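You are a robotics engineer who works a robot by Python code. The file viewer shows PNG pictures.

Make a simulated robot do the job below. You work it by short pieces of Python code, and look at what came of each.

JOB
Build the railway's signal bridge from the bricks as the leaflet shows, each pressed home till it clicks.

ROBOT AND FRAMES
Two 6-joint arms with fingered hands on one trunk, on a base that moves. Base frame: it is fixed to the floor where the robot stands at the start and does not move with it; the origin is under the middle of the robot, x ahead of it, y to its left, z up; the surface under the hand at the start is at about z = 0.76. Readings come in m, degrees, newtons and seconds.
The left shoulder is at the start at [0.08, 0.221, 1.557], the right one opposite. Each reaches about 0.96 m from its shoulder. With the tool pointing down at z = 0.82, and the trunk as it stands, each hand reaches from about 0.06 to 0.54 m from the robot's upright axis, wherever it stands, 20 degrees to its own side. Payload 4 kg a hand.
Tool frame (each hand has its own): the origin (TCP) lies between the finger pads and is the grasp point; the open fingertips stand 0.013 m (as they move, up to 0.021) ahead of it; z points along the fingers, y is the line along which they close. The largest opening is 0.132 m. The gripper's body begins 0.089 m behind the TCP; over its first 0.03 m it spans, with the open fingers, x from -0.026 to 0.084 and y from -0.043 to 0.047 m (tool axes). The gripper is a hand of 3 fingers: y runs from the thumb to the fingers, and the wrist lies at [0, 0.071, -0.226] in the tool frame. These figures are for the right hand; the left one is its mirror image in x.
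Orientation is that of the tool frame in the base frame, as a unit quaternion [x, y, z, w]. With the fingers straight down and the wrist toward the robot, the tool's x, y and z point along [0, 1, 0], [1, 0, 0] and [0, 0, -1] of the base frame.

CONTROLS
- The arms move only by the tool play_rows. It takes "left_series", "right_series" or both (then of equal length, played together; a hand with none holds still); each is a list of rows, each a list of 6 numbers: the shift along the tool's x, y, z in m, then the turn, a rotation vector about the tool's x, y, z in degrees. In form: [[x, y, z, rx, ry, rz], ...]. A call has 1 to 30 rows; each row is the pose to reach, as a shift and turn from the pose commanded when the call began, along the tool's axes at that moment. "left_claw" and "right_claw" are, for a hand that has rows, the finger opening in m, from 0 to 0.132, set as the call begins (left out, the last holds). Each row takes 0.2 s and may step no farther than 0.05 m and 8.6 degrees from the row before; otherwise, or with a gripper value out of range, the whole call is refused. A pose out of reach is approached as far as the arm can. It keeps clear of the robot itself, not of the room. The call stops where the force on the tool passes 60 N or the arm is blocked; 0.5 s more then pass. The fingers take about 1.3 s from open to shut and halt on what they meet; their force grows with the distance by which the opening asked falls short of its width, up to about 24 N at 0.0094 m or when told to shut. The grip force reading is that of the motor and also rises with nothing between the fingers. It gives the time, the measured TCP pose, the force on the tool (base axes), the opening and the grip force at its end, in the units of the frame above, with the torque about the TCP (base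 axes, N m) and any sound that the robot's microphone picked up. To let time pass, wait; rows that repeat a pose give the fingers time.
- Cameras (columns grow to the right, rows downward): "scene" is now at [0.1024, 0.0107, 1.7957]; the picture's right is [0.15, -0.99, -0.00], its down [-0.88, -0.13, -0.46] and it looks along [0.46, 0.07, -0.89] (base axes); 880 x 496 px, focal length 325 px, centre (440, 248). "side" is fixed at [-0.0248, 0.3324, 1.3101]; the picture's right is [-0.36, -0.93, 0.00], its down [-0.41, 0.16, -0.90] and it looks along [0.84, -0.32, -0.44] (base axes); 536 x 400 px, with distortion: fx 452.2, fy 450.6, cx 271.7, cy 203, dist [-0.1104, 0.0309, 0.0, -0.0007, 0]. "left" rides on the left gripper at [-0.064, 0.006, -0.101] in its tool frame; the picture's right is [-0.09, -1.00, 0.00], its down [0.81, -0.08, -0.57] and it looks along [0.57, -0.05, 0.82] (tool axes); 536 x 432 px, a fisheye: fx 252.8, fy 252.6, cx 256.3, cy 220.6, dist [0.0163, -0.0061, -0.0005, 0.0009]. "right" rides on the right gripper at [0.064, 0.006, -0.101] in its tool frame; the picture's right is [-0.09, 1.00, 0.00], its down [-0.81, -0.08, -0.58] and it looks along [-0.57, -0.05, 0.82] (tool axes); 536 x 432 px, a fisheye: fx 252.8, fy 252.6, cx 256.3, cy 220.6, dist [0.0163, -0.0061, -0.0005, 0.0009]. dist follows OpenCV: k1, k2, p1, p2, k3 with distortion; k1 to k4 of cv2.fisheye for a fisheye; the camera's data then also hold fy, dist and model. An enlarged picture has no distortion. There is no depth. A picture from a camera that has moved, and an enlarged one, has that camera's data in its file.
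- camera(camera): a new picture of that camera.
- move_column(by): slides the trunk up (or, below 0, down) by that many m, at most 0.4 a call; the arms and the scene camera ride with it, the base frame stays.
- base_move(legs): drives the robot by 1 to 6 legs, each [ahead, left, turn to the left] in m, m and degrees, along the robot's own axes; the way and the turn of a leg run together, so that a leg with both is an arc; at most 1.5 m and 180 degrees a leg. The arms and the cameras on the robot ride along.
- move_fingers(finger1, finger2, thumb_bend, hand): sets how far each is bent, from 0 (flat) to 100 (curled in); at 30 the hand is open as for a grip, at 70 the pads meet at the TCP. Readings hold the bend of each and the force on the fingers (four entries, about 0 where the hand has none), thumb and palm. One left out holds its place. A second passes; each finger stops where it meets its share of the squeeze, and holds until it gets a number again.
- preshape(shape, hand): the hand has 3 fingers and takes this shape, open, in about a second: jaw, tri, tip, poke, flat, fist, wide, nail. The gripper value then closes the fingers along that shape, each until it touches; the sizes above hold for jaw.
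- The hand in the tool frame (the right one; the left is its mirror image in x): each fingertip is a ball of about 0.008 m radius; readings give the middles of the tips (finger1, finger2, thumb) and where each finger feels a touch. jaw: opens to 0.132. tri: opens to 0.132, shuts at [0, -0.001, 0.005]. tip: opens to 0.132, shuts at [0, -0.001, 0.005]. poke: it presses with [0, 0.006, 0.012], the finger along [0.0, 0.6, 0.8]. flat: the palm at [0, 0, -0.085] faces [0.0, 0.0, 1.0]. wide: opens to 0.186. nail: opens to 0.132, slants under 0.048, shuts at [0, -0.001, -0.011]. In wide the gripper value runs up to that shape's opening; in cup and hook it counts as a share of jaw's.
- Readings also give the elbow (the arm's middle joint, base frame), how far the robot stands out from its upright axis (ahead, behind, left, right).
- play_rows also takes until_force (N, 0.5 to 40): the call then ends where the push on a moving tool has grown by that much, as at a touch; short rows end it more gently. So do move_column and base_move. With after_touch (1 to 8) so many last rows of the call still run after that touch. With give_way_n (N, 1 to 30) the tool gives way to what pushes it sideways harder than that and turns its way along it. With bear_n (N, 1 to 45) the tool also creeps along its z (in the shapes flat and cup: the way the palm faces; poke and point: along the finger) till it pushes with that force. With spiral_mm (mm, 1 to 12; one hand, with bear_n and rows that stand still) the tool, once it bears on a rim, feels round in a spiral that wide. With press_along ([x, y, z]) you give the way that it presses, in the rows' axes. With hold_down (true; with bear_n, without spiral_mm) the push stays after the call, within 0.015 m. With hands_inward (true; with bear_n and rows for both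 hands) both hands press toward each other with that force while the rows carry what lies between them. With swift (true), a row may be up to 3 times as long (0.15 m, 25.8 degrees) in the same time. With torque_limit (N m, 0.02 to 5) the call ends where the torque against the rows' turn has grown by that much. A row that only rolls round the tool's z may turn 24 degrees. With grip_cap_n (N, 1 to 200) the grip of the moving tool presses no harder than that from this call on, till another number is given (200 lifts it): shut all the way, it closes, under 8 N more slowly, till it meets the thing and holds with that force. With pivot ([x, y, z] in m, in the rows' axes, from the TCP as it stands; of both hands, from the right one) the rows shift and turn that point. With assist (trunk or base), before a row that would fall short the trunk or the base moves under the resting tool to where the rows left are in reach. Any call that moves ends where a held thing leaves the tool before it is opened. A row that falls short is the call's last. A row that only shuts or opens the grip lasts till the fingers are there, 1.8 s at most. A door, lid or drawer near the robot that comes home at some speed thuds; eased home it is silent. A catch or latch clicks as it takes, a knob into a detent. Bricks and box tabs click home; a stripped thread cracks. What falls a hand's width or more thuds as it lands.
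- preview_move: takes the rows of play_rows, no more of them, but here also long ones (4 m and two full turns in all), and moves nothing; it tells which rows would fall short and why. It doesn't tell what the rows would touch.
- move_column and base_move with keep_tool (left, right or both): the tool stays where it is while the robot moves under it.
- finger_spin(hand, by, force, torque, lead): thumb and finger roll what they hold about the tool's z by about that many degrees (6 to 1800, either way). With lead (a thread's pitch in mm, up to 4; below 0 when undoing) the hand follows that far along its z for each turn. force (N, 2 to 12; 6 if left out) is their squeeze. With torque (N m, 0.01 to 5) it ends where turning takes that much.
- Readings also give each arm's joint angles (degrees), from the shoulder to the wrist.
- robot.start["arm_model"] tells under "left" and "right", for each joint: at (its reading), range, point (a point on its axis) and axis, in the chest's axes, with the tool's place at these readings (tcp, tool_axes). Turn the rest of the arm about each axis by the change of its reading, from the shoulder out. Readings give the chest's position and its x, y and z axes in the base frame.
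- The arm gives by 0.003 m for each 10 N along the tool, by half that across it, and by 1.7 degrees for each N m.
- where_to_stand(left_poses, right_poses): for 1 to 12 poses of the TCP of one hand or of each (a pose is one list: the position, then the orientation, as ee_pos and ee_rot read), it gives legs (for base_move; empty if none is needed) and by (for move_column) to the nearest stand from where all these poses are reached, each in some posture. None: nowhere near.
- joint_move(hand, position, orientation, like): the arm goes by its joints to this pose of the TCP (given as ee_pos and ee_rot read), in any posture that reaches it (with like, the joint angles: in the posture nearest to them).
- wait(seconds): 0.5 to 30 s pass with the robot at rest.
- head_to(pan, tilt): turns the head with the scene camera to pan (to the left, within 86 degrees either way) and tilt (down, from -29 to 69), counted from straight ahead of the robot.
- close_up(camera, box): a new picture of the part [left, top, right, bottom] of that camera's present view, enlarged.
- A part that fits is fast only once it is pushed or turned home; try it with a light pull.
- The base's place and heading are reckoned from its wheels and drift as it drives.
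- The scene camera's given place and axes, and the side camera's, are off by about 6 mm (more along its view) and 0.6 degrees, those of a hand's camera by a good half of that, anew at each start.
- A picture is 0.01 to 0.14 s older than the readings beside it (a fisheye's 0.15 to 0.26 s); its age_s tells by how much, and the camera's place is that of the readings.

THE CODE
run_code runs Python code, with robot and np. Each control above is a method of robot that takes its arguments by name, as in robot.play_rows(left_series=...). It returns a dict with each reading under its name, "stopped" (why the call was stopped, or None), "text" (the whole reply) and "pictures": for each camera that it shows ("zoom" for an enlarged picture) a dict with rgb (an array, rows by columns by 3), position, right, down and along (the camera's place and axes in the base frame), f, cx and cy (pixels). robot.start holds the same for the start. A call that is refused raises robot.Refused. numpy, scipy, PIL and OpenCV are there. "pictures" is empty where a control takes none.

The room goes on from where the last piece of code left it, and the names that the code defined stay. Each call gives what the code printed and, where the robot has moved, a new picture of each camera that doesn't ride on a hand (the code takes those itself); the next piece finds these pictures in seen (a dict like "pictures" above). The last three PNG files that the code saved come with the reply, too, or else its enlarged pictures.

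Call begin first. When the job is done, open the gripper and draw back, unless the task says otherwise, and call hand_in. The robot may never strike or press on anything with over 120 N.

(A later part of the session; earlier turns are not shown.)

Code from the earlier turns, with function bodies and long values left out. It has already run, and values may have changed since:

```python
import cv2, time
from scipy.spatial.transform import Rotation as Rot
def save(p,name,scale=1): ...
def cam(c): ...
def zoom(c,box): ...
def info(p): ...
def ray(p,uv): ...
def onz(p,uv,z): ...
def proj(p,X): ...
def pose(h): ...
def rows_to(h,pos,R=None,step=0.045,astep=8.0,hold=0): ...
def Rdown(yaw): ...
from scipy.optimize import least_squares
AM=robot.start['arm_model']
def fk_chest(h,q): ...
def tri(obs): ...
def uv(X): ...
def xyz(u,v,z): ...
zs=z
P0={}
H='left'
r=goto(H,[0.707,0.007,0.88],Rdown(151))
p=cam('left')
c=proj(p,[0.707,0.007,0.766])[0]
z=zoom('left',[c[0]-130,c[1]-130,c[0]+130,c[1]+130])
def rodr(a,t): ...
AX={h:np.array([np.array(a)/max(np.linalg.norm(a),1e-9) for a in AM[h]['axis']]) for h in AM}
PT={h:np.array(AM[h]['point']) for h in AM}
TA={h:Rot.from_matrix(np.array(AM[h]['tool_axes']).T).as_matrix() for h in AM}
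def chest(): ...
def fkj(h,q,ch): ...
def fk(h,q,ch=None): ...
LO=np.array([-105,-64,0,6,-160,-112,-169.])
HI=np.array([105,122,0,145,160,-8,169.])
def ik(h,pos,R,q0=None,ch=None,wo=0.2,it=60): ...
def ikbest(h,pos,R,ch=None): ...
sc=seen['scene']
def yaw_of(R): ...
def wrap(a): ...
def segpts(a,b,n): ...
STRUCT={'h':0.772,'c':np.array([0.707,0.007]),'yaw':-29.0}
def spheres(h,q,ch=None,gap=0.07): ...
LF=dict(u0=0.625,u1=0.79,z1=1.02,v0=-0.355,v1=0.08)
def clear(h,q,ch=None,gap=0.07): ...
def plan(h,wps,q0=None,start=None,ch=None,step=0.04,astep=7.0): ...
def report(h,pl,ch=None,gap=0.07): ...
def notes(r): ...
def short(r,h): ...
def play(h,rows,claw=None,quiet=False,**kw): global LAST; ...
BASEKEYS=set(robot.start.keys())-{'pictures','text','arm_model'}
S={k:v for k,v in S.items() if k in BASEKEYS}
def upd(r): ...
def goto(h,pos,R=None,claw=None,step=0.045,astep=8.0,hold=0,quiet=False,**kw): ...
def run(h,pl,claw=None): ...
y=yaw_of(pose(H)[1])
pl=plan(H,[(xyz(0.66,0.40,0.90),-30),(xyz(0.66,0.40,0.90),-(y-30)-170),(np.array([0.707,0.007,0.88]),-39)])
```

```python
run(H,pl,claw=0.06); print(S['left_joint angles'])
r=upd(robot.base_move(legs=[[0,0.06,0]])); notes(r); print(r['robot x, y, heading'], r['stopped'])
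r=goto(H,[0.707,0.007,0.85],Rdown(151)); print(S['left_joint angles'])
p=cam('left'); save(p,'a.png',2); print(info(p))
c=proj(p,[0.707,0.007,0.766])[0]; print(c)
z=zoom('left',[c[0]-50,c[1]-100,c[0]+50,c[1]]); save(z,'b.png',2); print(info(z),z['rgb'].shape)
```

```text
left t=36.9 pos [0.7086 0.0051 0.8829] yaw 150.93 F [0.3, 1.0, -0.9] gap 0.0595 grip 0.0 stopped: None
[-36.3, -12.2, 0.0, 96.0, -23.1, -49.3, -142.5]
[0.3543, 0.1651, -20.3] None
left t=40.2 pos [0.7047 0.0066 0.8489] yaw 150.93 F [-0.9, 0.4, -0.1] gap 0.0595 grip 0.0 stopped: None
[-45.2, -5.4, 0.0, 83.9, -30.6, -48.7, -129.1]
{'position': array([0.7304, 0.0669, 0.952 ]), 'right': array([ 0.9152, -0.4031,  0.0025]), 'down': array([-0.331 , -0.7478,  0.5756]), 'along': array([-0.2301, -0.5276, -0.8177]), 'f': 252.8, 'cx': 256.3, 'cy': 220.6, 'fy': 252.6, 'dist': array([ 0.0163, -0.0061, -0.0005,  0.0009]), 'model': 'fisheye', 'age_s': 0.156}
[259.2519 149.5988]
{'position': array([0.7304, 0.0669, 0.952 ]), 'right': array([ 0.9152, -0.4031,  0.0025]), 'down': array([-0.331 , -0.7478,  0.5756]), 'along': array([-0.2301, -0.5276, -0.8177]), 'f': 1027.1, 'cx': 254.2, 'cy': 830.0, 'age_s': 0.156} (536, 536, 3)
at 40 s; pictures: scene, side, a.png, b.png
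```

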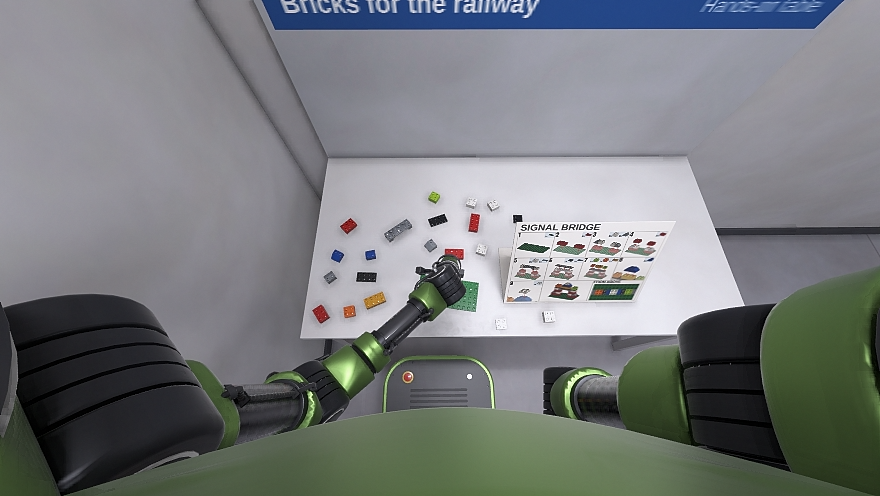

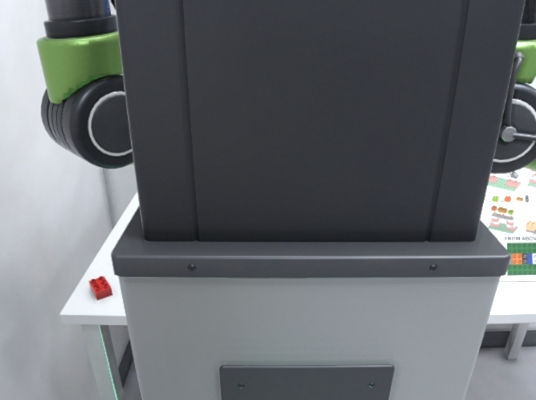

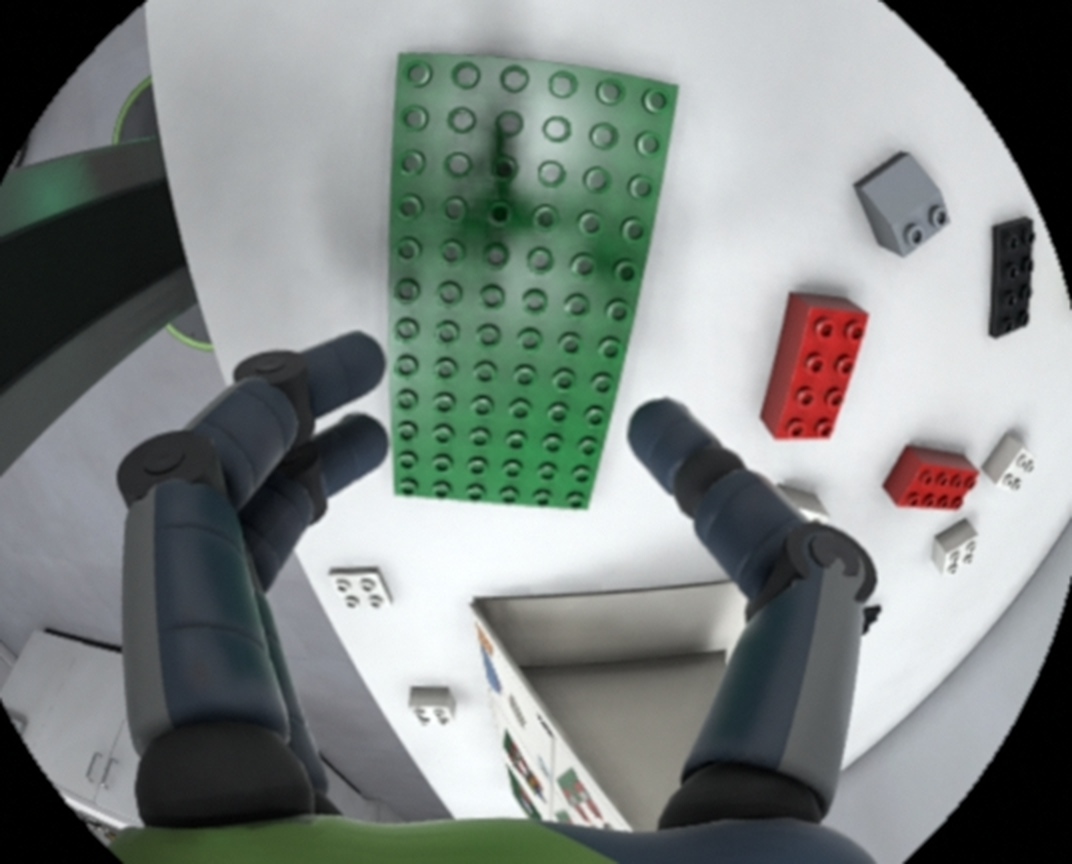

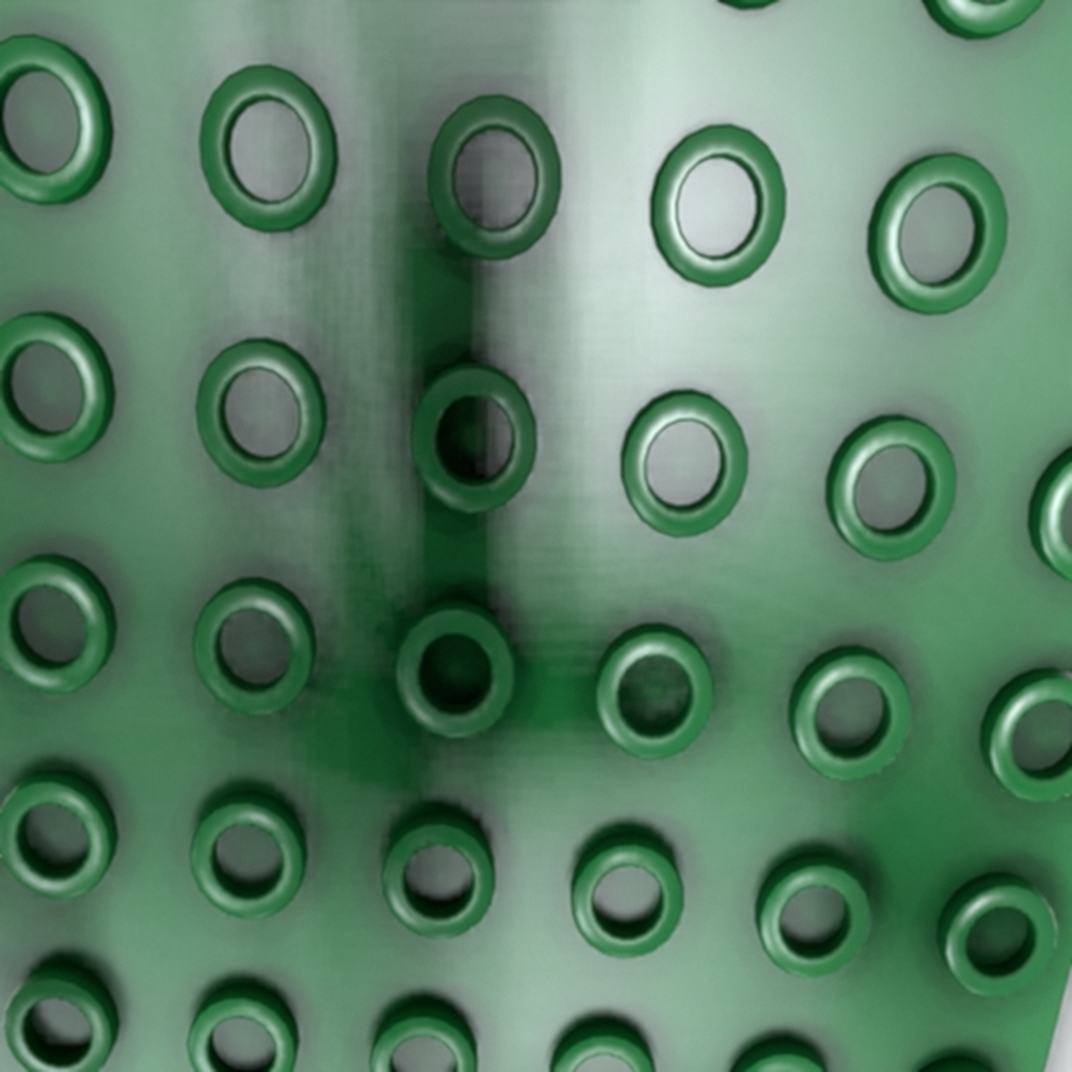

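```python
from scipy.ndimage import map_coordinates, gaussian_filter
G=dict(P=0.016,HB=0.0192,HP=0.0064,HS=0.0045,RO=0.0047,RI=0.0027,CL=0.0001,LIP=0.0045)
def T_(p,R=None):
    T=np.eye(4); T[:3,3]=p
    if R is not None: T[:3,:3]=R.as_matrix() if isinstance(R,Rot) else R
    return T
def Tz(x,y,z,yaw): return T_([x,y,z],Rot.from_euler('z',yaw,degrees=True))
def dT(x): return T_(x[:3],Rot.from_rotvec(x[3:6]))
def app(T,X): return X@T[:3,:3].T+T[:3,3]
inv=np.linalg.inv
def Tstr(T):
    e=Rot.from_matrix(T[:3,:3]).as_euler('ZYX',degrees=True)
    return 'xyz[mm] %s yaw %.2f pitch %.2f roll %.2f'%(np.round(T[:3,3]*1000,2),e[0],e[1],e[2])
from scipy.spatial import ConvexHull
def part(kind,nx=2,ny=2):
    """frame: origin at middle of the underside, x along the length, z up. slope: descends toward +x"""
    P=G['P']; h=G['HP'] if kind=='plate' else G['HB']; a=nx*P/2-G['CL']; b=ny*P/2-G['CL']
    prof=[(-a,0),(a,0),(a,h),(-a,h)] if kind!='slope' else [(-a,0),(a,0),(a,G['LIP']),(0,h),(-a,h)]
    Vs=np.array([(x,s*b,z) for x,z in prof for s in(-1,1)])
    E=[]; n=len(prof)
    for i in range(n):
        x,z=prof[i]; x2,z2=prof[(i+1)%n]
        E.append(((x,-b,z),(x,b,z),'bot' if z==0 else 'top'))
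        for s in(-1,1):
            if kind=='arch' and i==0:
                E.append(((-a,s*b,0),(-a+P*0.9,s*b,0),'bot')); E.append(((a,s*b,0),(a-P*0.9,s*b,0),'bot'))
            else: E.append(((x,s*b,z),(x2,s*b,z2),'bot' if (z==0 and z2==0) else ('vert' if x==x2 else 'top')))
    studs=[((i-(nx-1)/2)*P,(j-(ny-1)/2)*P,h) for i in range(nx) for j in range(ny) if not(kind=='slope' and i==1)]
    eq=np.unique(np.round(ConvexHull(Vs).equations,7),axis=0)
    return dict(kind=kind,nx=nx,ny=ny,h=h,E=E,studs=np.array(studs),eq=eq,V=Vs)
def samples(m,ds=0.0015,use=('top','vert','bot','ring'),nr=16):
    X=[];Tn=[];K=[]
    for a,b,k in m['E']:
        if k not in use: continue
        a=np.array(a);b=np.array(b);L=np.linalg.norm(b-a); n=max(2,int(L/ds))
        for t in (np.arange(n)+0.5)/n:
            if min(t,1-t)*L<0.0008: continue
            X.append(a+(b-a)*t);Tn.append((b-a)/L);K.append(k)
    if 'ring' in use:
        for s in m['studs']:
            for r,k in((G['RO'],'ro'),(G['RI'],'ri')):
                for t in np.arange(nr)*2*np.pi/nr:
                    X.append(s+[r*np.cos(t),r*np.sin(t),G['HS']]);Tn.append([-np.sin(t),np.cos(t),0]);K.append(k)
    return np.array(X),np.array(Tn),np.array(K)
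def occluded(Xw,o,bodies,caps=(),eps=0.0004):
    """bodies: list of (model,T)"""
    occ=np.zeros(len(Xw),bool)
    for m,T in bodies:
        Ti=inv(T); A=app(Ti,Xw); O=app(Ti,o[None])[0]; D=O-A
        N=m['eq'][:,:3]; d=m['eq'][:,3]+0.00012
        num=-(A@N.T+d); den=D@N.T
        with np.errstate(divide='ignore',invalid='ignore'): t=num/den
        t0=np.where(den<0,t,0).max(1).clip(0); t1=np.where(den>0,t,1).min(1)
        occ|=(t1-t0)>1e-5
        st=m['studs']
        if len(st):
            for zz in (0.1,0.5,0.93):
                with np.errstate(divide='ignore',invalid='ignore'): t=(st[0,2]+G['HS']*zz-A[:,2])/D[:,2]
                ok=(t>1e-4)&(t<1)&(A[:,2]<st[0,2]+G['HS']*0.95)
                if ok.any():
                    Q=(A+D*t[:,None])[ok,:2]; dd=np.linalg.norm(Q[:,None]-st[None,:,:2],axis=2).min(1)
                    occ[np.where(ok)[0][dd<G['RO']+0.0005]]=True
    for c,r in caps:
        D=o-Xw; t=(((c-Xw)*D).sum(1)/(D*D).sum(1)).clip(0,1)
        occ|=np.linalg.norm(Xw+D*t[:,None]-c,axis=1)<r
    return occ
def prep(p):
    if 'sm' not in p:
        a=np.sqrt(p['rgb'].astype(np.float32)+12)*20
        p['sm']=cv2.GaussianBlur(a,(0,0),0.8)
    return p['sm']
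def search(p,px,nrm,rng,prior=True):
    im=prep(p); st=0.5; s=np.arange(-rng-1,rng+1+1e-6,st); tg=np.c_[-nrm[:,1],nrm[:,0]]
    prof=0
    for k in(-1.5,0,1.5):
        Q=(px+k*tg)[:,None,:]+s[None,:,None]*nrm[:,None,:]
        prof=prof+cv2.remap(im,Q[...,0].astype(np.float32),Q[...,1].astype(np.float32),cv2.INTER_LINEAR,borderMode=cv2.BORDER_REPLICATE)/3
    g=np.linalg.norm(prof[:,2:]-prof[:,:-2],axis=2); s=s[1:-1]
    pk=np.zeros_like(g,bool); pk[:,1:-1]=(g[:,1:-1]>=g[:,:-2])&(g[:,1:-1]>g[:,2:])
    sc=np.sqrt(g)*pk*(np.exp(-0.5*(s/(rng*0.7))**2) if prior else 1)
    i=sc.argmax(1).clip(1,len(s)-2); r=np.arange(len(px))
    a,b,c=g[r,i-1],g[r,i],g[r,i+1]; off=0.5*(a-c)/np.minimum(a-2*b+c,-1e-6)
    return s[i]+off.clip(-1,1)*st, b*(sc.max(1)>0)
def fit(pics,objs,T0,dof=(0,1,2,3,4,5),ranges=(0.003,0.002,0.001,0.0006,0.0004),occ=(),caps=None,use=('top','vert','bot','ring'),ds=0.0015,gmin=2.0,prior=None,wring=0.5,nr=16):
    """objs: list of (model,T_local) that move together.  T0: pose in the frame of the pictures"""
    if isinstance(pics,dict): pics=[pics]
    if isinstance(objs,dict): objs=[(objs,np.eye(4))]
    SS=[samples(m,ds,use,nr) for m,_ in objs]
    X=np.concatenate([app(T,s[0]) for s,(m,T) in zip(SS,objs)]); Tn=np.concatenate([s[1]@T[:3,:3].T for s,(m,T) in zip(SS,objs)]); K=np.concatenate([s[2] for s in SS])
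    T=T0.copy(); dof=list(dof); vis=None
    for it,rg in enumerate(ranges):
        Xw=app(T,X); Tw=Tn@T[:3,:3].T; rowsJ=[];res=[];W=[];dbg=[]
        if vis is None or it==2:
            vis=[]
            for p in pics:
                px=proj(p,Xw); hh,ww=p['rgb'].shape[:2]
                v=(px[:,0]>4)&(px[:,0]<ww-4)&(px[:,1]>4)&(px[:,1]<hh-4)&((Xw-p['position'])@p['along']>0.01)
                i=np.where(v)[0]
                v[i[occluded(Xw[i],np.array(p['position']),[(m,T@Tl) for m,Tl in objs]+list(occ),p.get('caps',()) if caps is None else caps)]]=False
                vis.append(v)
        for p,v in zip(pics,vis):
            if v.sum()<3: dbg.append(None); continue
            Y=Xw[v]; px=proj(p,Y); t2=proj(p,Y+Tw[v]*1e-4)-px; t2/=np.linalg.norm(t2,axis=1,keepdims=True); nrm=np.c_[-t2[:,1],t2[:,0]]
            mpp=np.median((Y-p['position'])@p['along'])/p['f']
            d,g=search(p,px,nrm,max(1.5,rg/mpp))
            J=np.zeros((len(Y),6))
            for k in range(6):
                e=np.zeros(6); e[k]=1e-5 if k<3 else 1e-4
                J[:,k]=((proj(p,app(T@dT(e),X[v]))-px)*nrm).sum(1)/e[k]
            w=np.clip(g/8,0,1)*(g>gmin)*np.where(np.isin(K[v],('ro','ri')),wring,1)
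            rowsJ.append(J*mpp);res.append(d*mpp);W.append(w);dbg.append((px,nrm,d,w,K[v],mpp,X[v]))
        J=np.concatenate(rowsJ)[:,dof]; r=np.concatenate(res); w0=np.concatenate(W); x=np.zeros(len(dof))
        for k in range(8):
            e=r-J@x; c=max(rg*0.3,0.00012)*(2 if k<2 else 1); w=w0/(1+(e/c)**2)
            Hh=(J*w[:,None]).T@J; bb=(J*w[:,None]).T@r
            lam=np.array([1e-3]*3+[1e-6]*3)[dof]
            if prior is not None:
                D=inv(T0)@T; cur=np.r_[D[:3,3],Rot.from_matrix(D[:3,:3]).as_rotvec()][dof]; pw=((0.0005/np.array(prior))**2)[dof]
                Hh=Hh+np.diag(pw); bb=bb-pw*cur
            x=np.linalg.solve(Hh+np.diag(lam),bb)
        e6=np.zeros(6); e6[dof]=x; T=T@dT(e6)
    e=r-J@x; good=(w0>0)&(np.abs(e)<0.00025)
    sd=np.sqrt(np.diag(np.linalg.inv(Hh+np.diag(lam))))*0.0003
    return T,dict(n=len(r),inl=round(good.sum()/len(r),2),rms=round(float(np.sqrt((e[good]**2).mean())*1000),3),dbg=dbg,sd=sd)
def overlay(p,bodies,scale=2,caps=None,col=(255,0,255),use=('top','vert','bot','ring'),occ=()):
    im=cv2.resize(np.ascontiguousarray(p['rgb']).astype(np.uint8),None,fx=scale,fy=scale,interpolation=cv2.INTER_CUBIC)
    for m,T in bodies:
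        X=app(T,samples(m,0.001,use,20)[0]); X=X[(X-p['position'])@p['along']>0.01]
        if not len(X): continue
        X=X[~occluded(X,np.array(p['position']),list(bodies)+list(occ),p.get('caps',()) if caps is None else caps)]
        if not len(X): continue
        for x,y in (proj(p,X)+0.5)*scale-0.5:
            if 0<=x<im.shape[1] and 0<=y<im.shape[0]: cv2.circle(im,(int(x*16),int(y*16)),14,col,-1,cv2.LINE_AA,4)
    return im
def camT(p): return T_(p['position'],Rot.from_matrix(np.array([p['right'],p['down'],p['along']]).T))
def setcam(p,T):
    q=dict(p); q['position']=T[:3,3].copy(); q['right']=T[:3,0].copy(); q['down']=T[:3,1].copy(); q['along']=T[:3,2].copy(); return q
def zoom_at(c,X,full,margin=0.0,minw=0):
    px=proj(full,X); hh,ww=full['rgb'].shape[:2]
    lo=px.min(0)-margin; hi=px.max(0)+margin
    ce=(lo+hi)/2; hw=np.maximum((hi-lo)/2,minw/2)
    lo=np.maximum(ce-hw,0); hi=np.minimum(ce+hw,[ww,hh])
    return zoom(c,[lo[0],lo[1],hi[0],hi[1]])
BP=part('plate',12,6)
full=cam('left')
cs=onz(full,np.array([[400,53],[678,85],[587,509],[395,494]])/2,0.7664); print(cs, np.linalg.norm(cs-np.roll(cs,1,0),axis=1))
d=(cs[2]+cs[3]-cs[0]-cs[1]); c=cs.mean(0)
TP=Tz(c[0],c[1],0.76,np.degrees(np.arctan2(d[1],d[0])))   # plate x: toward the robot's right (column 0 on the left)
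z=zoom_at('left',app(TP,BP['V']),full,6)
t0=time.time()
T1,inf=fit(z,BP,TP,use=('top',),ranges=(0.005,0.003,0.002,0.001)); print(Tstr(T1),inf['inl'],inf['rms'],time.time()-t0)
save(overlay(z,[(BP,T1)]),'a.png'); print(z['rgb'].shape,z['f'])
```

```text
[[ 0.7081  0.1095  0.7664]
 [ 0.7916  0.0623  0.7664]
 [ 0.6956 -0.1062  0.7664]
 [ 0.612  -0.0586  0.7664]] [0.1936 0.0959 0.1939 0.0962]
xyz[mm] [702.     2.63 762.57] yaw -119.68 pitch -0.03 roll 0.07 0.97 0.085 0.14295482635498047
(536, 536, 3) 442.8
at 40 s; pictures: a.png
```

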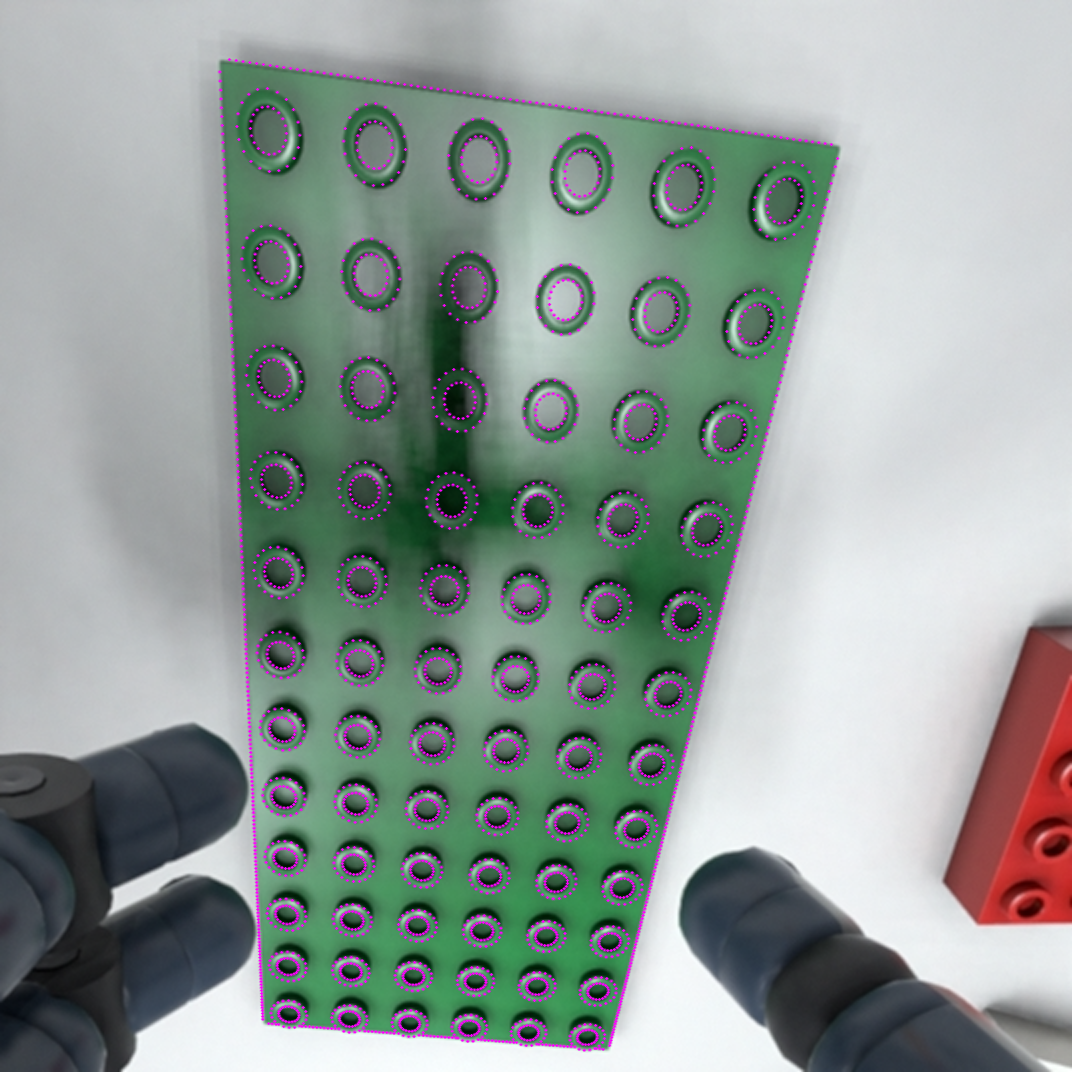

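```python
TP=T1.copy()
def still(t=0.5):
    r=robot.wait(seconds=t); upd(r); return r
def toolT(h): p,R=pose(h); return T_(p,R)
def grab_plate(h):
    full=cam(h); Vw=app(TP,BP['V'])
    zs_=[zoom_at(h,Vw,full,6)]
    for a,b in((-0.096,0.0),(0.0,0.096)):
        zs_.append(zoom_at(h,app(TP,np.array([(x,y,0.008) for x in(a,b) for y in(-.048,.048)])),full,3))
    return dict(pics=zs_,full=full,T=toolT(h),q=np.array(S[h+'_joint angles']),tips=np.array(S[h+'_fingertips']))
CAL=[]
e1=np.array([np.cos(np.radians(-29.7)),np.sin(np.radians(-29.7)),0]); e2=np.array([-e1[1],e1[0],0]); C0=np.array([0.702,0.002,0])
views=[(0,0,.85,0,0,0),(0,.05,.85,0,0,0),(0,-.04,.85,0,0,0),(0.03,0.0,.82,0,0,0),(-0.03,0.02,.90,0,0,0),(0,0.02,.93,0,0,0),
(0,0,.87,25,0,0),(0,0,.87,55,0,0),(0,0,.87,85,0,0),(0,0,.87,40,0,15),(0,0,.87,-20,0,0),(0,0,.86,0,15,0),(0,0,.86,0,-15,0),(0,0,.86,0,0,18),(0,0,.86,0,0,-15),(0,0,.85,0,0,0)]
for a,b,zz,dy,rx,ry in views:
    pos=C0+a*e1+b*e2+[0,0,zz]; R=Rdown(150.3+dy)*Rot.from_rotvec([rx,ry,0],degrees=True)
    q,e=ik(H,pos,R); cl=clear(H,q,gap=0.13)
    if e>1e-3 or min(v[0] for v in cl.values())<0.02: print('skip',a,b,zz,dy,rx,ry,e,cl); continue
    r=goto(H,pos,R,claw=0.13,quiet=True,hold=1); still()
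    d=grab_plate(H); d['cmd']=T_(pos,R); CAL.append(d)
    print(np.round(q).astype(int),'err',Tstr(inv(d['cmd'])@d['T']),'| mount',Tstr(inv(d['T'])@camT(d['full'])))
```

```text
[ -45   -4    0   83  -30  -48 -130] err xyz[mm] [-1.31 -1.09 -2.1 ] yaw -0.21 pitch 0.00 roll 0.00 | mount xyz[mm] [ -64.87    6.36 -102.2 ] yaw -95.27 pitch -0.02 roll -35.14
[ -38   -8    0   87  -26  -45 -139] err xyz[mm] [-2.19 -0.28  0.4 ] yaw -0.21 pitch 0.06 roll 0.10 | mount xyz[mm] [ -63.56    6.3  -103.28] yaw -95.27 pitch -0.02 roll -35.06
[ -51    0    0   78  -33  -51 -124] err xyz[mm] [ 0.56 -1.95  0.  ] yaw 0.30 pitch 0.00 roll 0.00 | mount xyz[mm] [ -65.42    7.29 -101.8 ] yaw -95.25 pitch -0.02 roll -35.12
[ -43    1    0   72  -31  -42 -129] err xyz[mm] [ 1.83  0.52 -0.8 ] yaw -0.11 pitch -0.12 roll -0.20 | mount xyz[mm] [ -65.72    6.5  -103.25] yaw -95.44 pitch 0.18 roll -35.13
[ -46  -12    0   99  -27  -56 -135] err xyz[mm] [-2.71  1.83 -0.2 ] yaw 0.30 pitch -0.04 roll 0.16 | mount xyz[mm] [ -63.6     6.49 -102.67] yaw -95.32 pitch -0.11 roll -35.15
[ -42   -8    0  100  -24  -59 -140] err xyz[mm] [ 0.79  1.63 -0.2 ] yaw -0.21 pitch 0.06 roll 0.10 | mount xyz[mm] [ -64.84    6.68 -102.38] yaw -95.29 pitch -0.03 roll -35.02
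[ -49   -2    0   84  -39  -67 -105] err xyz[mm] [ 0.64 -1.96  1.5 ] yaw 0.24 pitch -0.15 roll -0.33 | mount xyz[mm] [ -63.86    5.8  -103.3 ] yaw -95.37 pitch 0.05 roll -35.00
[-50   4   0  77 -40 -86 -80] err xyz[mm] [ 0.03 -0.54 -1.6 ] yaw -0.12 pitch 0.04 roll 0.16 | mount xyz[mm] [ -65.1     7.06 -102.76] yaw -95.33 pitch -0.06 roll -35.06
[ -48   10    0   70  -33 -102  -57] err xyz[mm] [-0.28 -0.05 -0.3 ] yaw -0.15 pitch 0.08 roll 0.14 | mount xyz[mm] [ -65.51    5.97 -102.2 ] yaw -95.38 pitch -0.08 roll -35.18
[-48  -8   0  88 -41 -64 -83] err xyz[mm] [ 0.28  0.96 -0.13] yaw -0.29 pitch 0.06 roll -0.26 | mount xyz[mm] [ -63.98    6.47 -101.99] yaw -95.20 pitch 0.07 roll -35.17
[ -41   -7    0   89  -11  -43 -162] err xyz[mm] [ 0.68 -2.04  0.1 ] yaw 0.53 pitch -0.25 roll 0.33 | mount xyz[mm] [ -63.88    7.63 -102.17] yaw -95.40 pitch -0.09 roll -35.15
[ -52  -10    0   86  -53  -43 -108] err xyz[mm] [-0.93 -0.34  1.13] yaw -0.30 pitch 0.12 roll -0.07 | mount xyz[mm] [ -63.68    6.98 -102.99] yaw -95.24 pitch 0.11 roll -35.16
[ -40    2    0   79  -14  -61 -145] err xyz[mm] [-0.82  2.35 -0.3 ] yaw -0.26 pitch 0.15 roll -0.35 | mount xyz[mm] [ -63.38    5.8  -101.37] yaw -95.29 pitch 0.02 roll -35.10
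[ -35  -10    0   88   -6  -35 -145] err xyz[mm] [-0.24  0.22  0.76] yaw 0.59 pitch -0.21 roll 0.08 | mount xyz[mm] [ -63.24    7.22 -102.14] yaw -95.35 pitch 0.04 roll -35.11
[ -53    1    0   77  -41  -62 -127] err xyz[mm] [0.29 0.4  0.65] yaw -0.35 pitch 0.01 roll -0.24 | mount xyz[mm] [ -64.2     5.38 -103.61] yaw -95.23 pitch -0.07 roll -35.12
[ -45   -4    0   83  -30  -48 -130] err xyz[mm] [-0.02 -0.45  0.4 ] yaw 0.20 pitch -0.06 roll -0.10 | mount xyz[mm] [ -64.89    6.87 -103.62] yaw -95.31 pitch 0.05 roll -35.12
at 69 s; pictures: scene, side, 144_zoom.png, 145_zoom.png, 146_zoom.png
```

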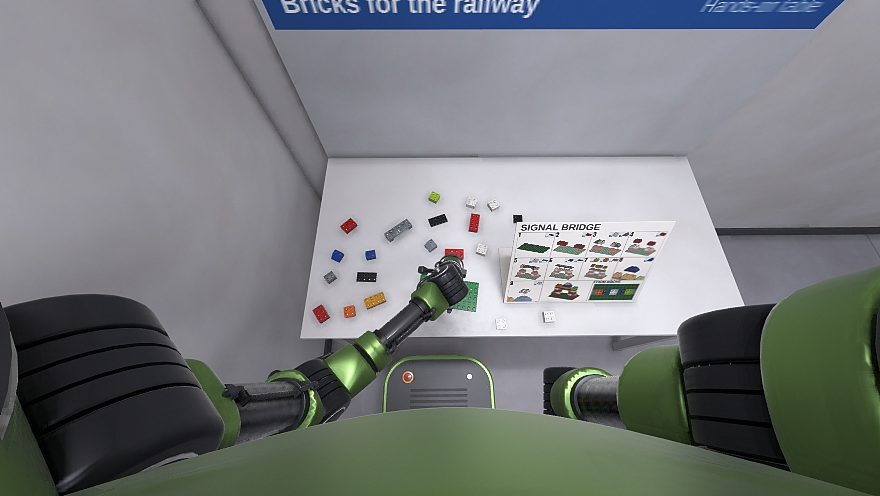

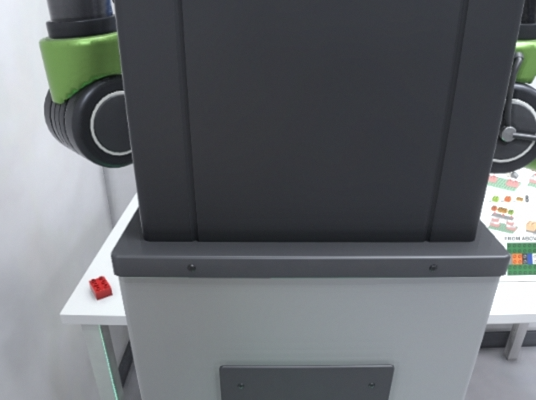

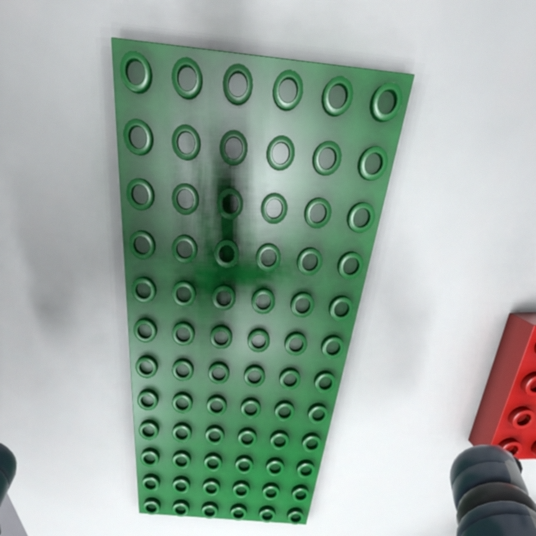

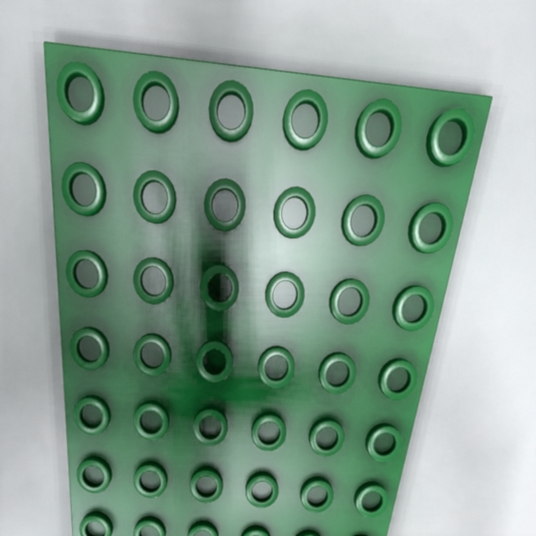

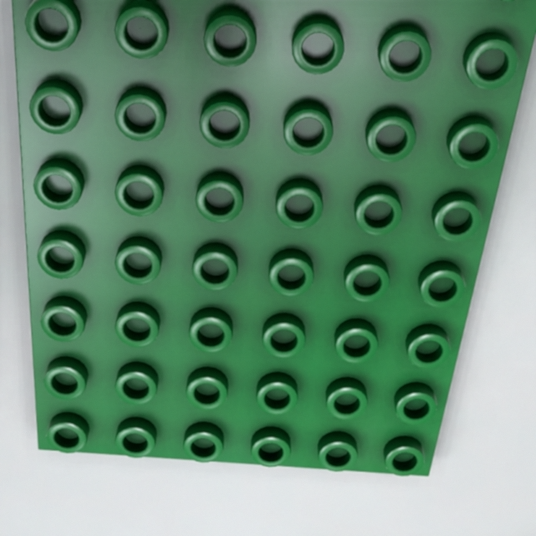

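```python
for d in CAL:
    T1,_=fit(d['pics'][0],BP,TP,use=('top',),ranges=(0.008,0.005,0.003,0.002,0.001),ds=0.003)
    T2,inf=fit(d['pics'],BP,T1,use=('top','ring'),ranges=(0.001,0.0007,0.0005,0.0004),ds=0.002,nr=12)
    d['TP']=T2; d['inf']=inf; print(Tstr(T2),inf['inl'],inf['rms'])
def solve_he(CAL):
    def f(x):
        D=dT(x[:6]); Tp=TP@dT(x[6:]); out=[]
        for d in CAL:
            C=camT(d['pics'][0]); M=inv(C)@d['TP']; E=inv(Tp)@C@D@M
            out+=list(E[:3,3]*1000)+list(Rot.from_matrix(E[:3,:3]).as_rotvec()*100)
        return np.array(out)
    s=least_squares(f,np.zeros(12),loss='soft_l1',f_scale=0.3); return s
s=solve_he(CAL); print(s.x[:3]*1000,np.degrees(s.x[3:6])); print(Tstr(TP@dT(s.x[6:]))); print(np.round(s.fun.reshape(-1,6),2))
print(np.sqrt(np.diag(inv(s.jac.T@s.jac)))*s.fun.std()*1000)
save(overlay(CAL[3]['pics'][2],[(BP,CAL[3]['TP'])]),'a.png')
```

```text
xyz[mm] [702.02   2.24 762.58] yaw -119.60 pitch -0.02 roll 0.01 0.71 0.129
xyz[mm] [702.4    1.84 763.26] yaw -119.61 pitch -0.00 roll 0.08 0.76 0.131
xyz[mm] [702.17   2.45 761.91] yaw -119.67 pitch -0.12 roll -0.07 0.67 0.131
xyz[mm] [702.75   1.68 763.7 ] yaw -119.49 pitch -0.06 roll 0.33 0.71 0.13
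xyz[mm] [702.11   0.93 763.68] yaw -119.57 pitch -0.10 roll 0.20 0.69 0.13
xyz[mm] [701.61   0.77 762.24] yaw -119.63 pitch 0.03 roll 0.07 0.71 0.126
xyz[mm] [703.52   1.07 762.9 ] yaw -119.50 pitch 0.12 roll -0.17 0.67 0.134
xyz[mm] [703.09   1.17 763.63] yaw -119.57 pitch 0.19 roll -0.10 0.65 0.132
xyz[mm] [704.42   1.37 763.47] yaw -119.57 pitch 0.09 roll 0.05 0.69 0.148
xyz[mm] [702.7    1.31 763.13] yaw -119.66 pitch -0.01 roll -0.21 0.66 0.133
xyz[mm] [701.09   2.77 763.76] yaw -119.55 pitch -0.10 roll 0.21 0.65 0.129
xyz[mm] [701.5    0.74 763.11] yaw -119.60 pitch -0.05 roll -0.01 0.71 0.134
xyz[mm] [703.15   0.23 762.81] yaw -119.57 pitch -0.11 roll 0.22 0.68 0.127
xyz[mm] [701.3    1.98 763.61] yaw -119.52 pitch -0.03 roll 0.07 0.72 0.129
xyz[mm] [701.69  -0.09 763.09] yaw -119.75 pitch -0.03 roll -0.09 0.68 0.131
xyz[mm] [701.87   2.43 763.16] yaw -119.68 pitch -0.02 roll 0.11 0.69 0.129
[ 1.2241 -1.6762  0.5331] [ 0.1339 -0.1967  0.085 ]
xyz[mm] [703.21   2.67 761.64] yaw -119.78 pitch 0.08 roll -0.08
[[-0.61 -0.33 -0.62 -0.06  0.04 -0.01]
 [-0.44  0.04 -0.04  0.06  0.07 -0.02]
 [-0.86 -0.16 -1.19 -0.19 -0.13 -0.13]
 [-0.52  0.65  0.57  0.5  -0.03  0.18]
 [ 0.49  0.24  0.37  0.27 -0.09  0.04]
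 [ 0.72 -0.19 -1.    0.05  0.13 -0.06]
 [-0.42  0.79 -0.28 -0.44  0.17  0.17]
 [ 0.07 -0.42  0.43 -0.33  0.14  0.05]
 [-0.06  0.14  0.26 -0.01 -0.17  0.04]
 [ 0.2  -0.08 -0.37 -0.46 -0.07 -0.15]
 [-0.38 -0.89  0.58  0.38 -0.03  0.07]
 [ 0.88  0.33  0.15 -0.1   0.07  0.06]
 [ 0.67  1.2  -0.52  0.32 -0.21  0.  ]
 [ 0.51 -0.71  0.08  0.16  0.04  0.09]
 [ 1.21  0.44  0.3  -0.31  0.02 -0.21]
 [-0.7  -0.54 -0.03  0.11  0.04 -0.15]]
[0.7228 1.19   1.3185 2.752  3.5377 4.3658 0.3606 0.3709 1.6261 2.6048 2.7562 5.1219]
at 69 s; pictures: a.png
```

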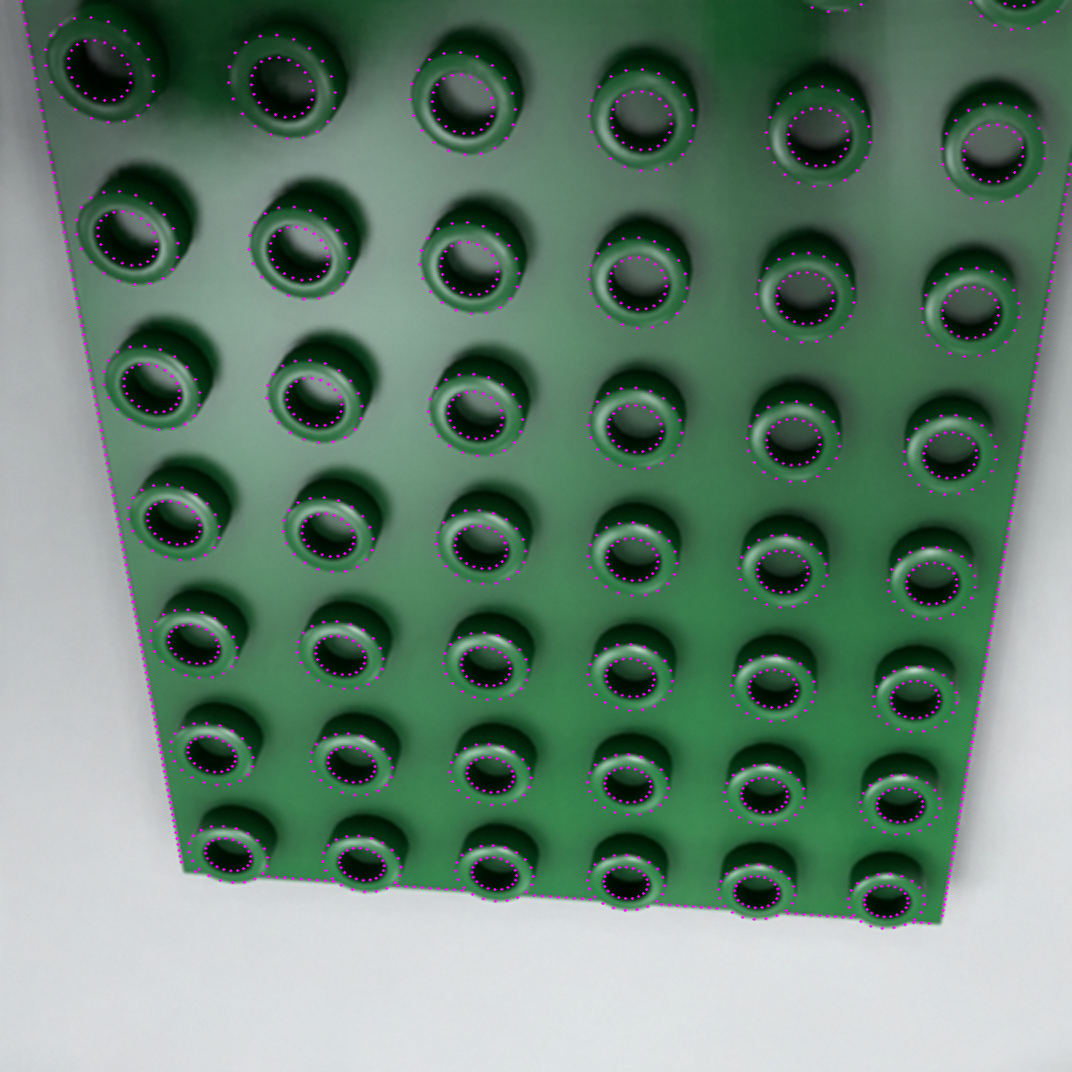

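```python
def score(ds_=(0,1,3,7,11,13)):
    o=[]
    for i in ds_:
        d=CAL[i]; T2,inf=fit(d['pics'],BP,d['TP'],use=('top','ring'),ranges=(0.0007,0.0005,0.0004),ds=0.002,nr=12)
        rr={}
        for g in inf['dbg']:
            if g is None: continue
            px,nrm,dd,w,K,mpp,X=g
            for k in('ro','ri','top'): rr.setdefault(k,[]).extend(list((dd*mpp*1000)[(K==k)&(w>0.3)]))
        o.append([inf['inl'],inf['rms']]+[np.median(rr[k]) for k in('ro','ri','top')])
    return np.mean(o,0)
for hs in(0.0034,0.0037,0.004,0.0043,0.0046):
    G['HS']=hs; print(hs,score())
```

```text
0.0034 [ 0.61    0.1373 -0.0669  0.1446 -0.046 ]
0.0037 [ 0.645   0.1372 -0.0779  0.1509 -0.0406]
0.004 [ 0.6783  0.1352 -0.0799  0.1583 -0.0275]
0.0043 [ 0.6983  0.132  -0.0789  0.1642 -0.0101]
0.0046 [ 0.715   0.1305 -0.0771  0.1638  0.0002]
at 69 s; pictures: none, as the robot has not moved
```

```python
G['HS']=0.0046
for ro,ri in((0.0047,0.00285),(0.0046,0.00285),(0.0047,0.00255),(0.0048,0.00255),(0.0046,0.003)):
    G['RO']=ro;G['RI']=ri; print(ro,ri,score())
```

```text
0.0047 0.00285 [ 0.7933  0.1235 -0.0811  0.0623  0.0045]
0.0046 0.00285 [ 0.8083  0.1188 -0.0031  0.062   0.0087]
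0.0047 0.00255 [ 0.6067  0.1312 -0.0712  0.2387 -0.0038]
0.0048 0.00255 [ 0.575   0.1332 -0.1326  0.2175 -0.0053]
0.0046 0.003 [ 0.8233  0.1187 -0.006  -0.0596  0.0035]
at 69 s; pictures: none, as the robot has not moved
```

```python
G['RO']=0.0046;G['RI']=0.0029
for d in CAL:
    d['TP'],d['inf']=fit(d['pics'],BP,d['TP'],use=('top','ring'),ranges=(0.0007,0.0005,0.0004),ds=0.002,nr=12)
s=solve_he(CAL); print(s.x[:3]*1000,np.degrees(s.x[3:6]),Tstr(TP@dT(s.x[6:])),s.fun.reshape(-1,6).std(0))
def meanT(Ts): return T_(np.mean([T[:3,3] for T in Ts],0),Rot.from_matrix([T[:3,:3] for T in Ts]).mean())
MN={'left':meanT([inv(d['T'])@camT(d['full']) for d in CAL])}; DH={'left':dT(s.x[:6])}
print(Tstr(MN['left']),'|',Tstr(MN['left']@DH['left']))
TP=TP@dT(s.x[6:])
KIND={'r3a':('brick',3),'r3b':('brick',3),'orange':('brick',2),'yellow':('brick',4),'k4a':('plate',4),'k4b':('plate',4),'gsa':('slope',2),'gsb':('slope',2),'bsa':('slope',2),'bsb':('slope',2),
'arch':('arch',6),'lime':('brick',2),'w1':('brick',2),'w2':('brick',2),'w3':('brick',2),'w4':('brick',2),'r4a':('brick',4),'r4b':('brick',4),'wp':('plate',2),'k2':('plate',2)}
MOD={k:part(*v) for k,v in KIND.items()}
DIR={'r3a':((482,143),(530,129),0),'r3b':((252,385),(258,428),0),'orange':((360,416),(408,419),0),'yellow':((449,411),(533,408),0),'k4a':((471,319),(543,342),0),'k4b':((820,219),(894,219),0),
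'gsa':((356,302),(377,298),90),'gsb':((796,294),(800,308),-90),'bsa':((427,223),(437,234),-90),'bsb':((535,270),(556,273),90),'arch':((629,215),(737,191),0),'lime':((852,144),(879,128),0),
'w1':((992,208),(1014,187),0),'w2':((1080,230),(1115,222),0),'w3':((959,386),(983,361),0),'w4':((1148,697),(1197,706),0),'r4a':((836,337),(912,357),0),'r4b':((999,246),(964,289),0),'wp':((932,660),(977,669),0)}
OB={}
for k,(a,b,o) in DIR.items():
    d=onz(zs,np.array(b)/1.8,.779)-onz(zs,np.array(a)/1.8,.779)
    OB[k]=Tz(P0[k][0],P0[k][1],0.7605,np.degrees(np.arctan2(d[1],d[0]))+o)
k2=xyz(0.9427,0.008,0.7605); OB['k2']=Tz(*k2,-21)
goto(H,xyz(0.55,0.42,0.90),Rdown(160),claw=0.06,quiet=True); still()
sc=cam('scene')
zA=zoom_at('scene',np.array([OB[k][:3,3] for k in OB if uv(OB[k][:3,3])[1]>0.28]),sc,12); zB=zoom_at('scene',np.array([OB[k][:3,3] for k in OB if uv(OB[k][:3,3])[1]<0.33]),sc,12)
save(overlay(zA,[(MOD[k],OB[k]) for k in OB],use=('top','vert','bot')),'a.png'); save(overlay(zB,[(MOD[k],OB[k]) for k in OB]+[(BP,TP)],use=('top','vert','bot')),'b.png')
```

```text
[ 1.101  -1.6898  0.5934] [ 0.1379 -0.1622  0.1441] xyz[mm] [703.32   2.73 761.53] yaw -119.81 pitch 0.07 roll -0.10 [0.6039 0.5394 0.5371 0.224  0.0844 0.1098]
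xyz[mm] [ -64.36    6.55 -102.61] yaw -95.31 pitch 0.00 roll -35.11 | xyz[mm] [ -65.5     5.55 -101.15] yaw -95.10 pitch -0.05 roll -34.97
at 71 s; pictures: scene, side, a.png, b.png
```

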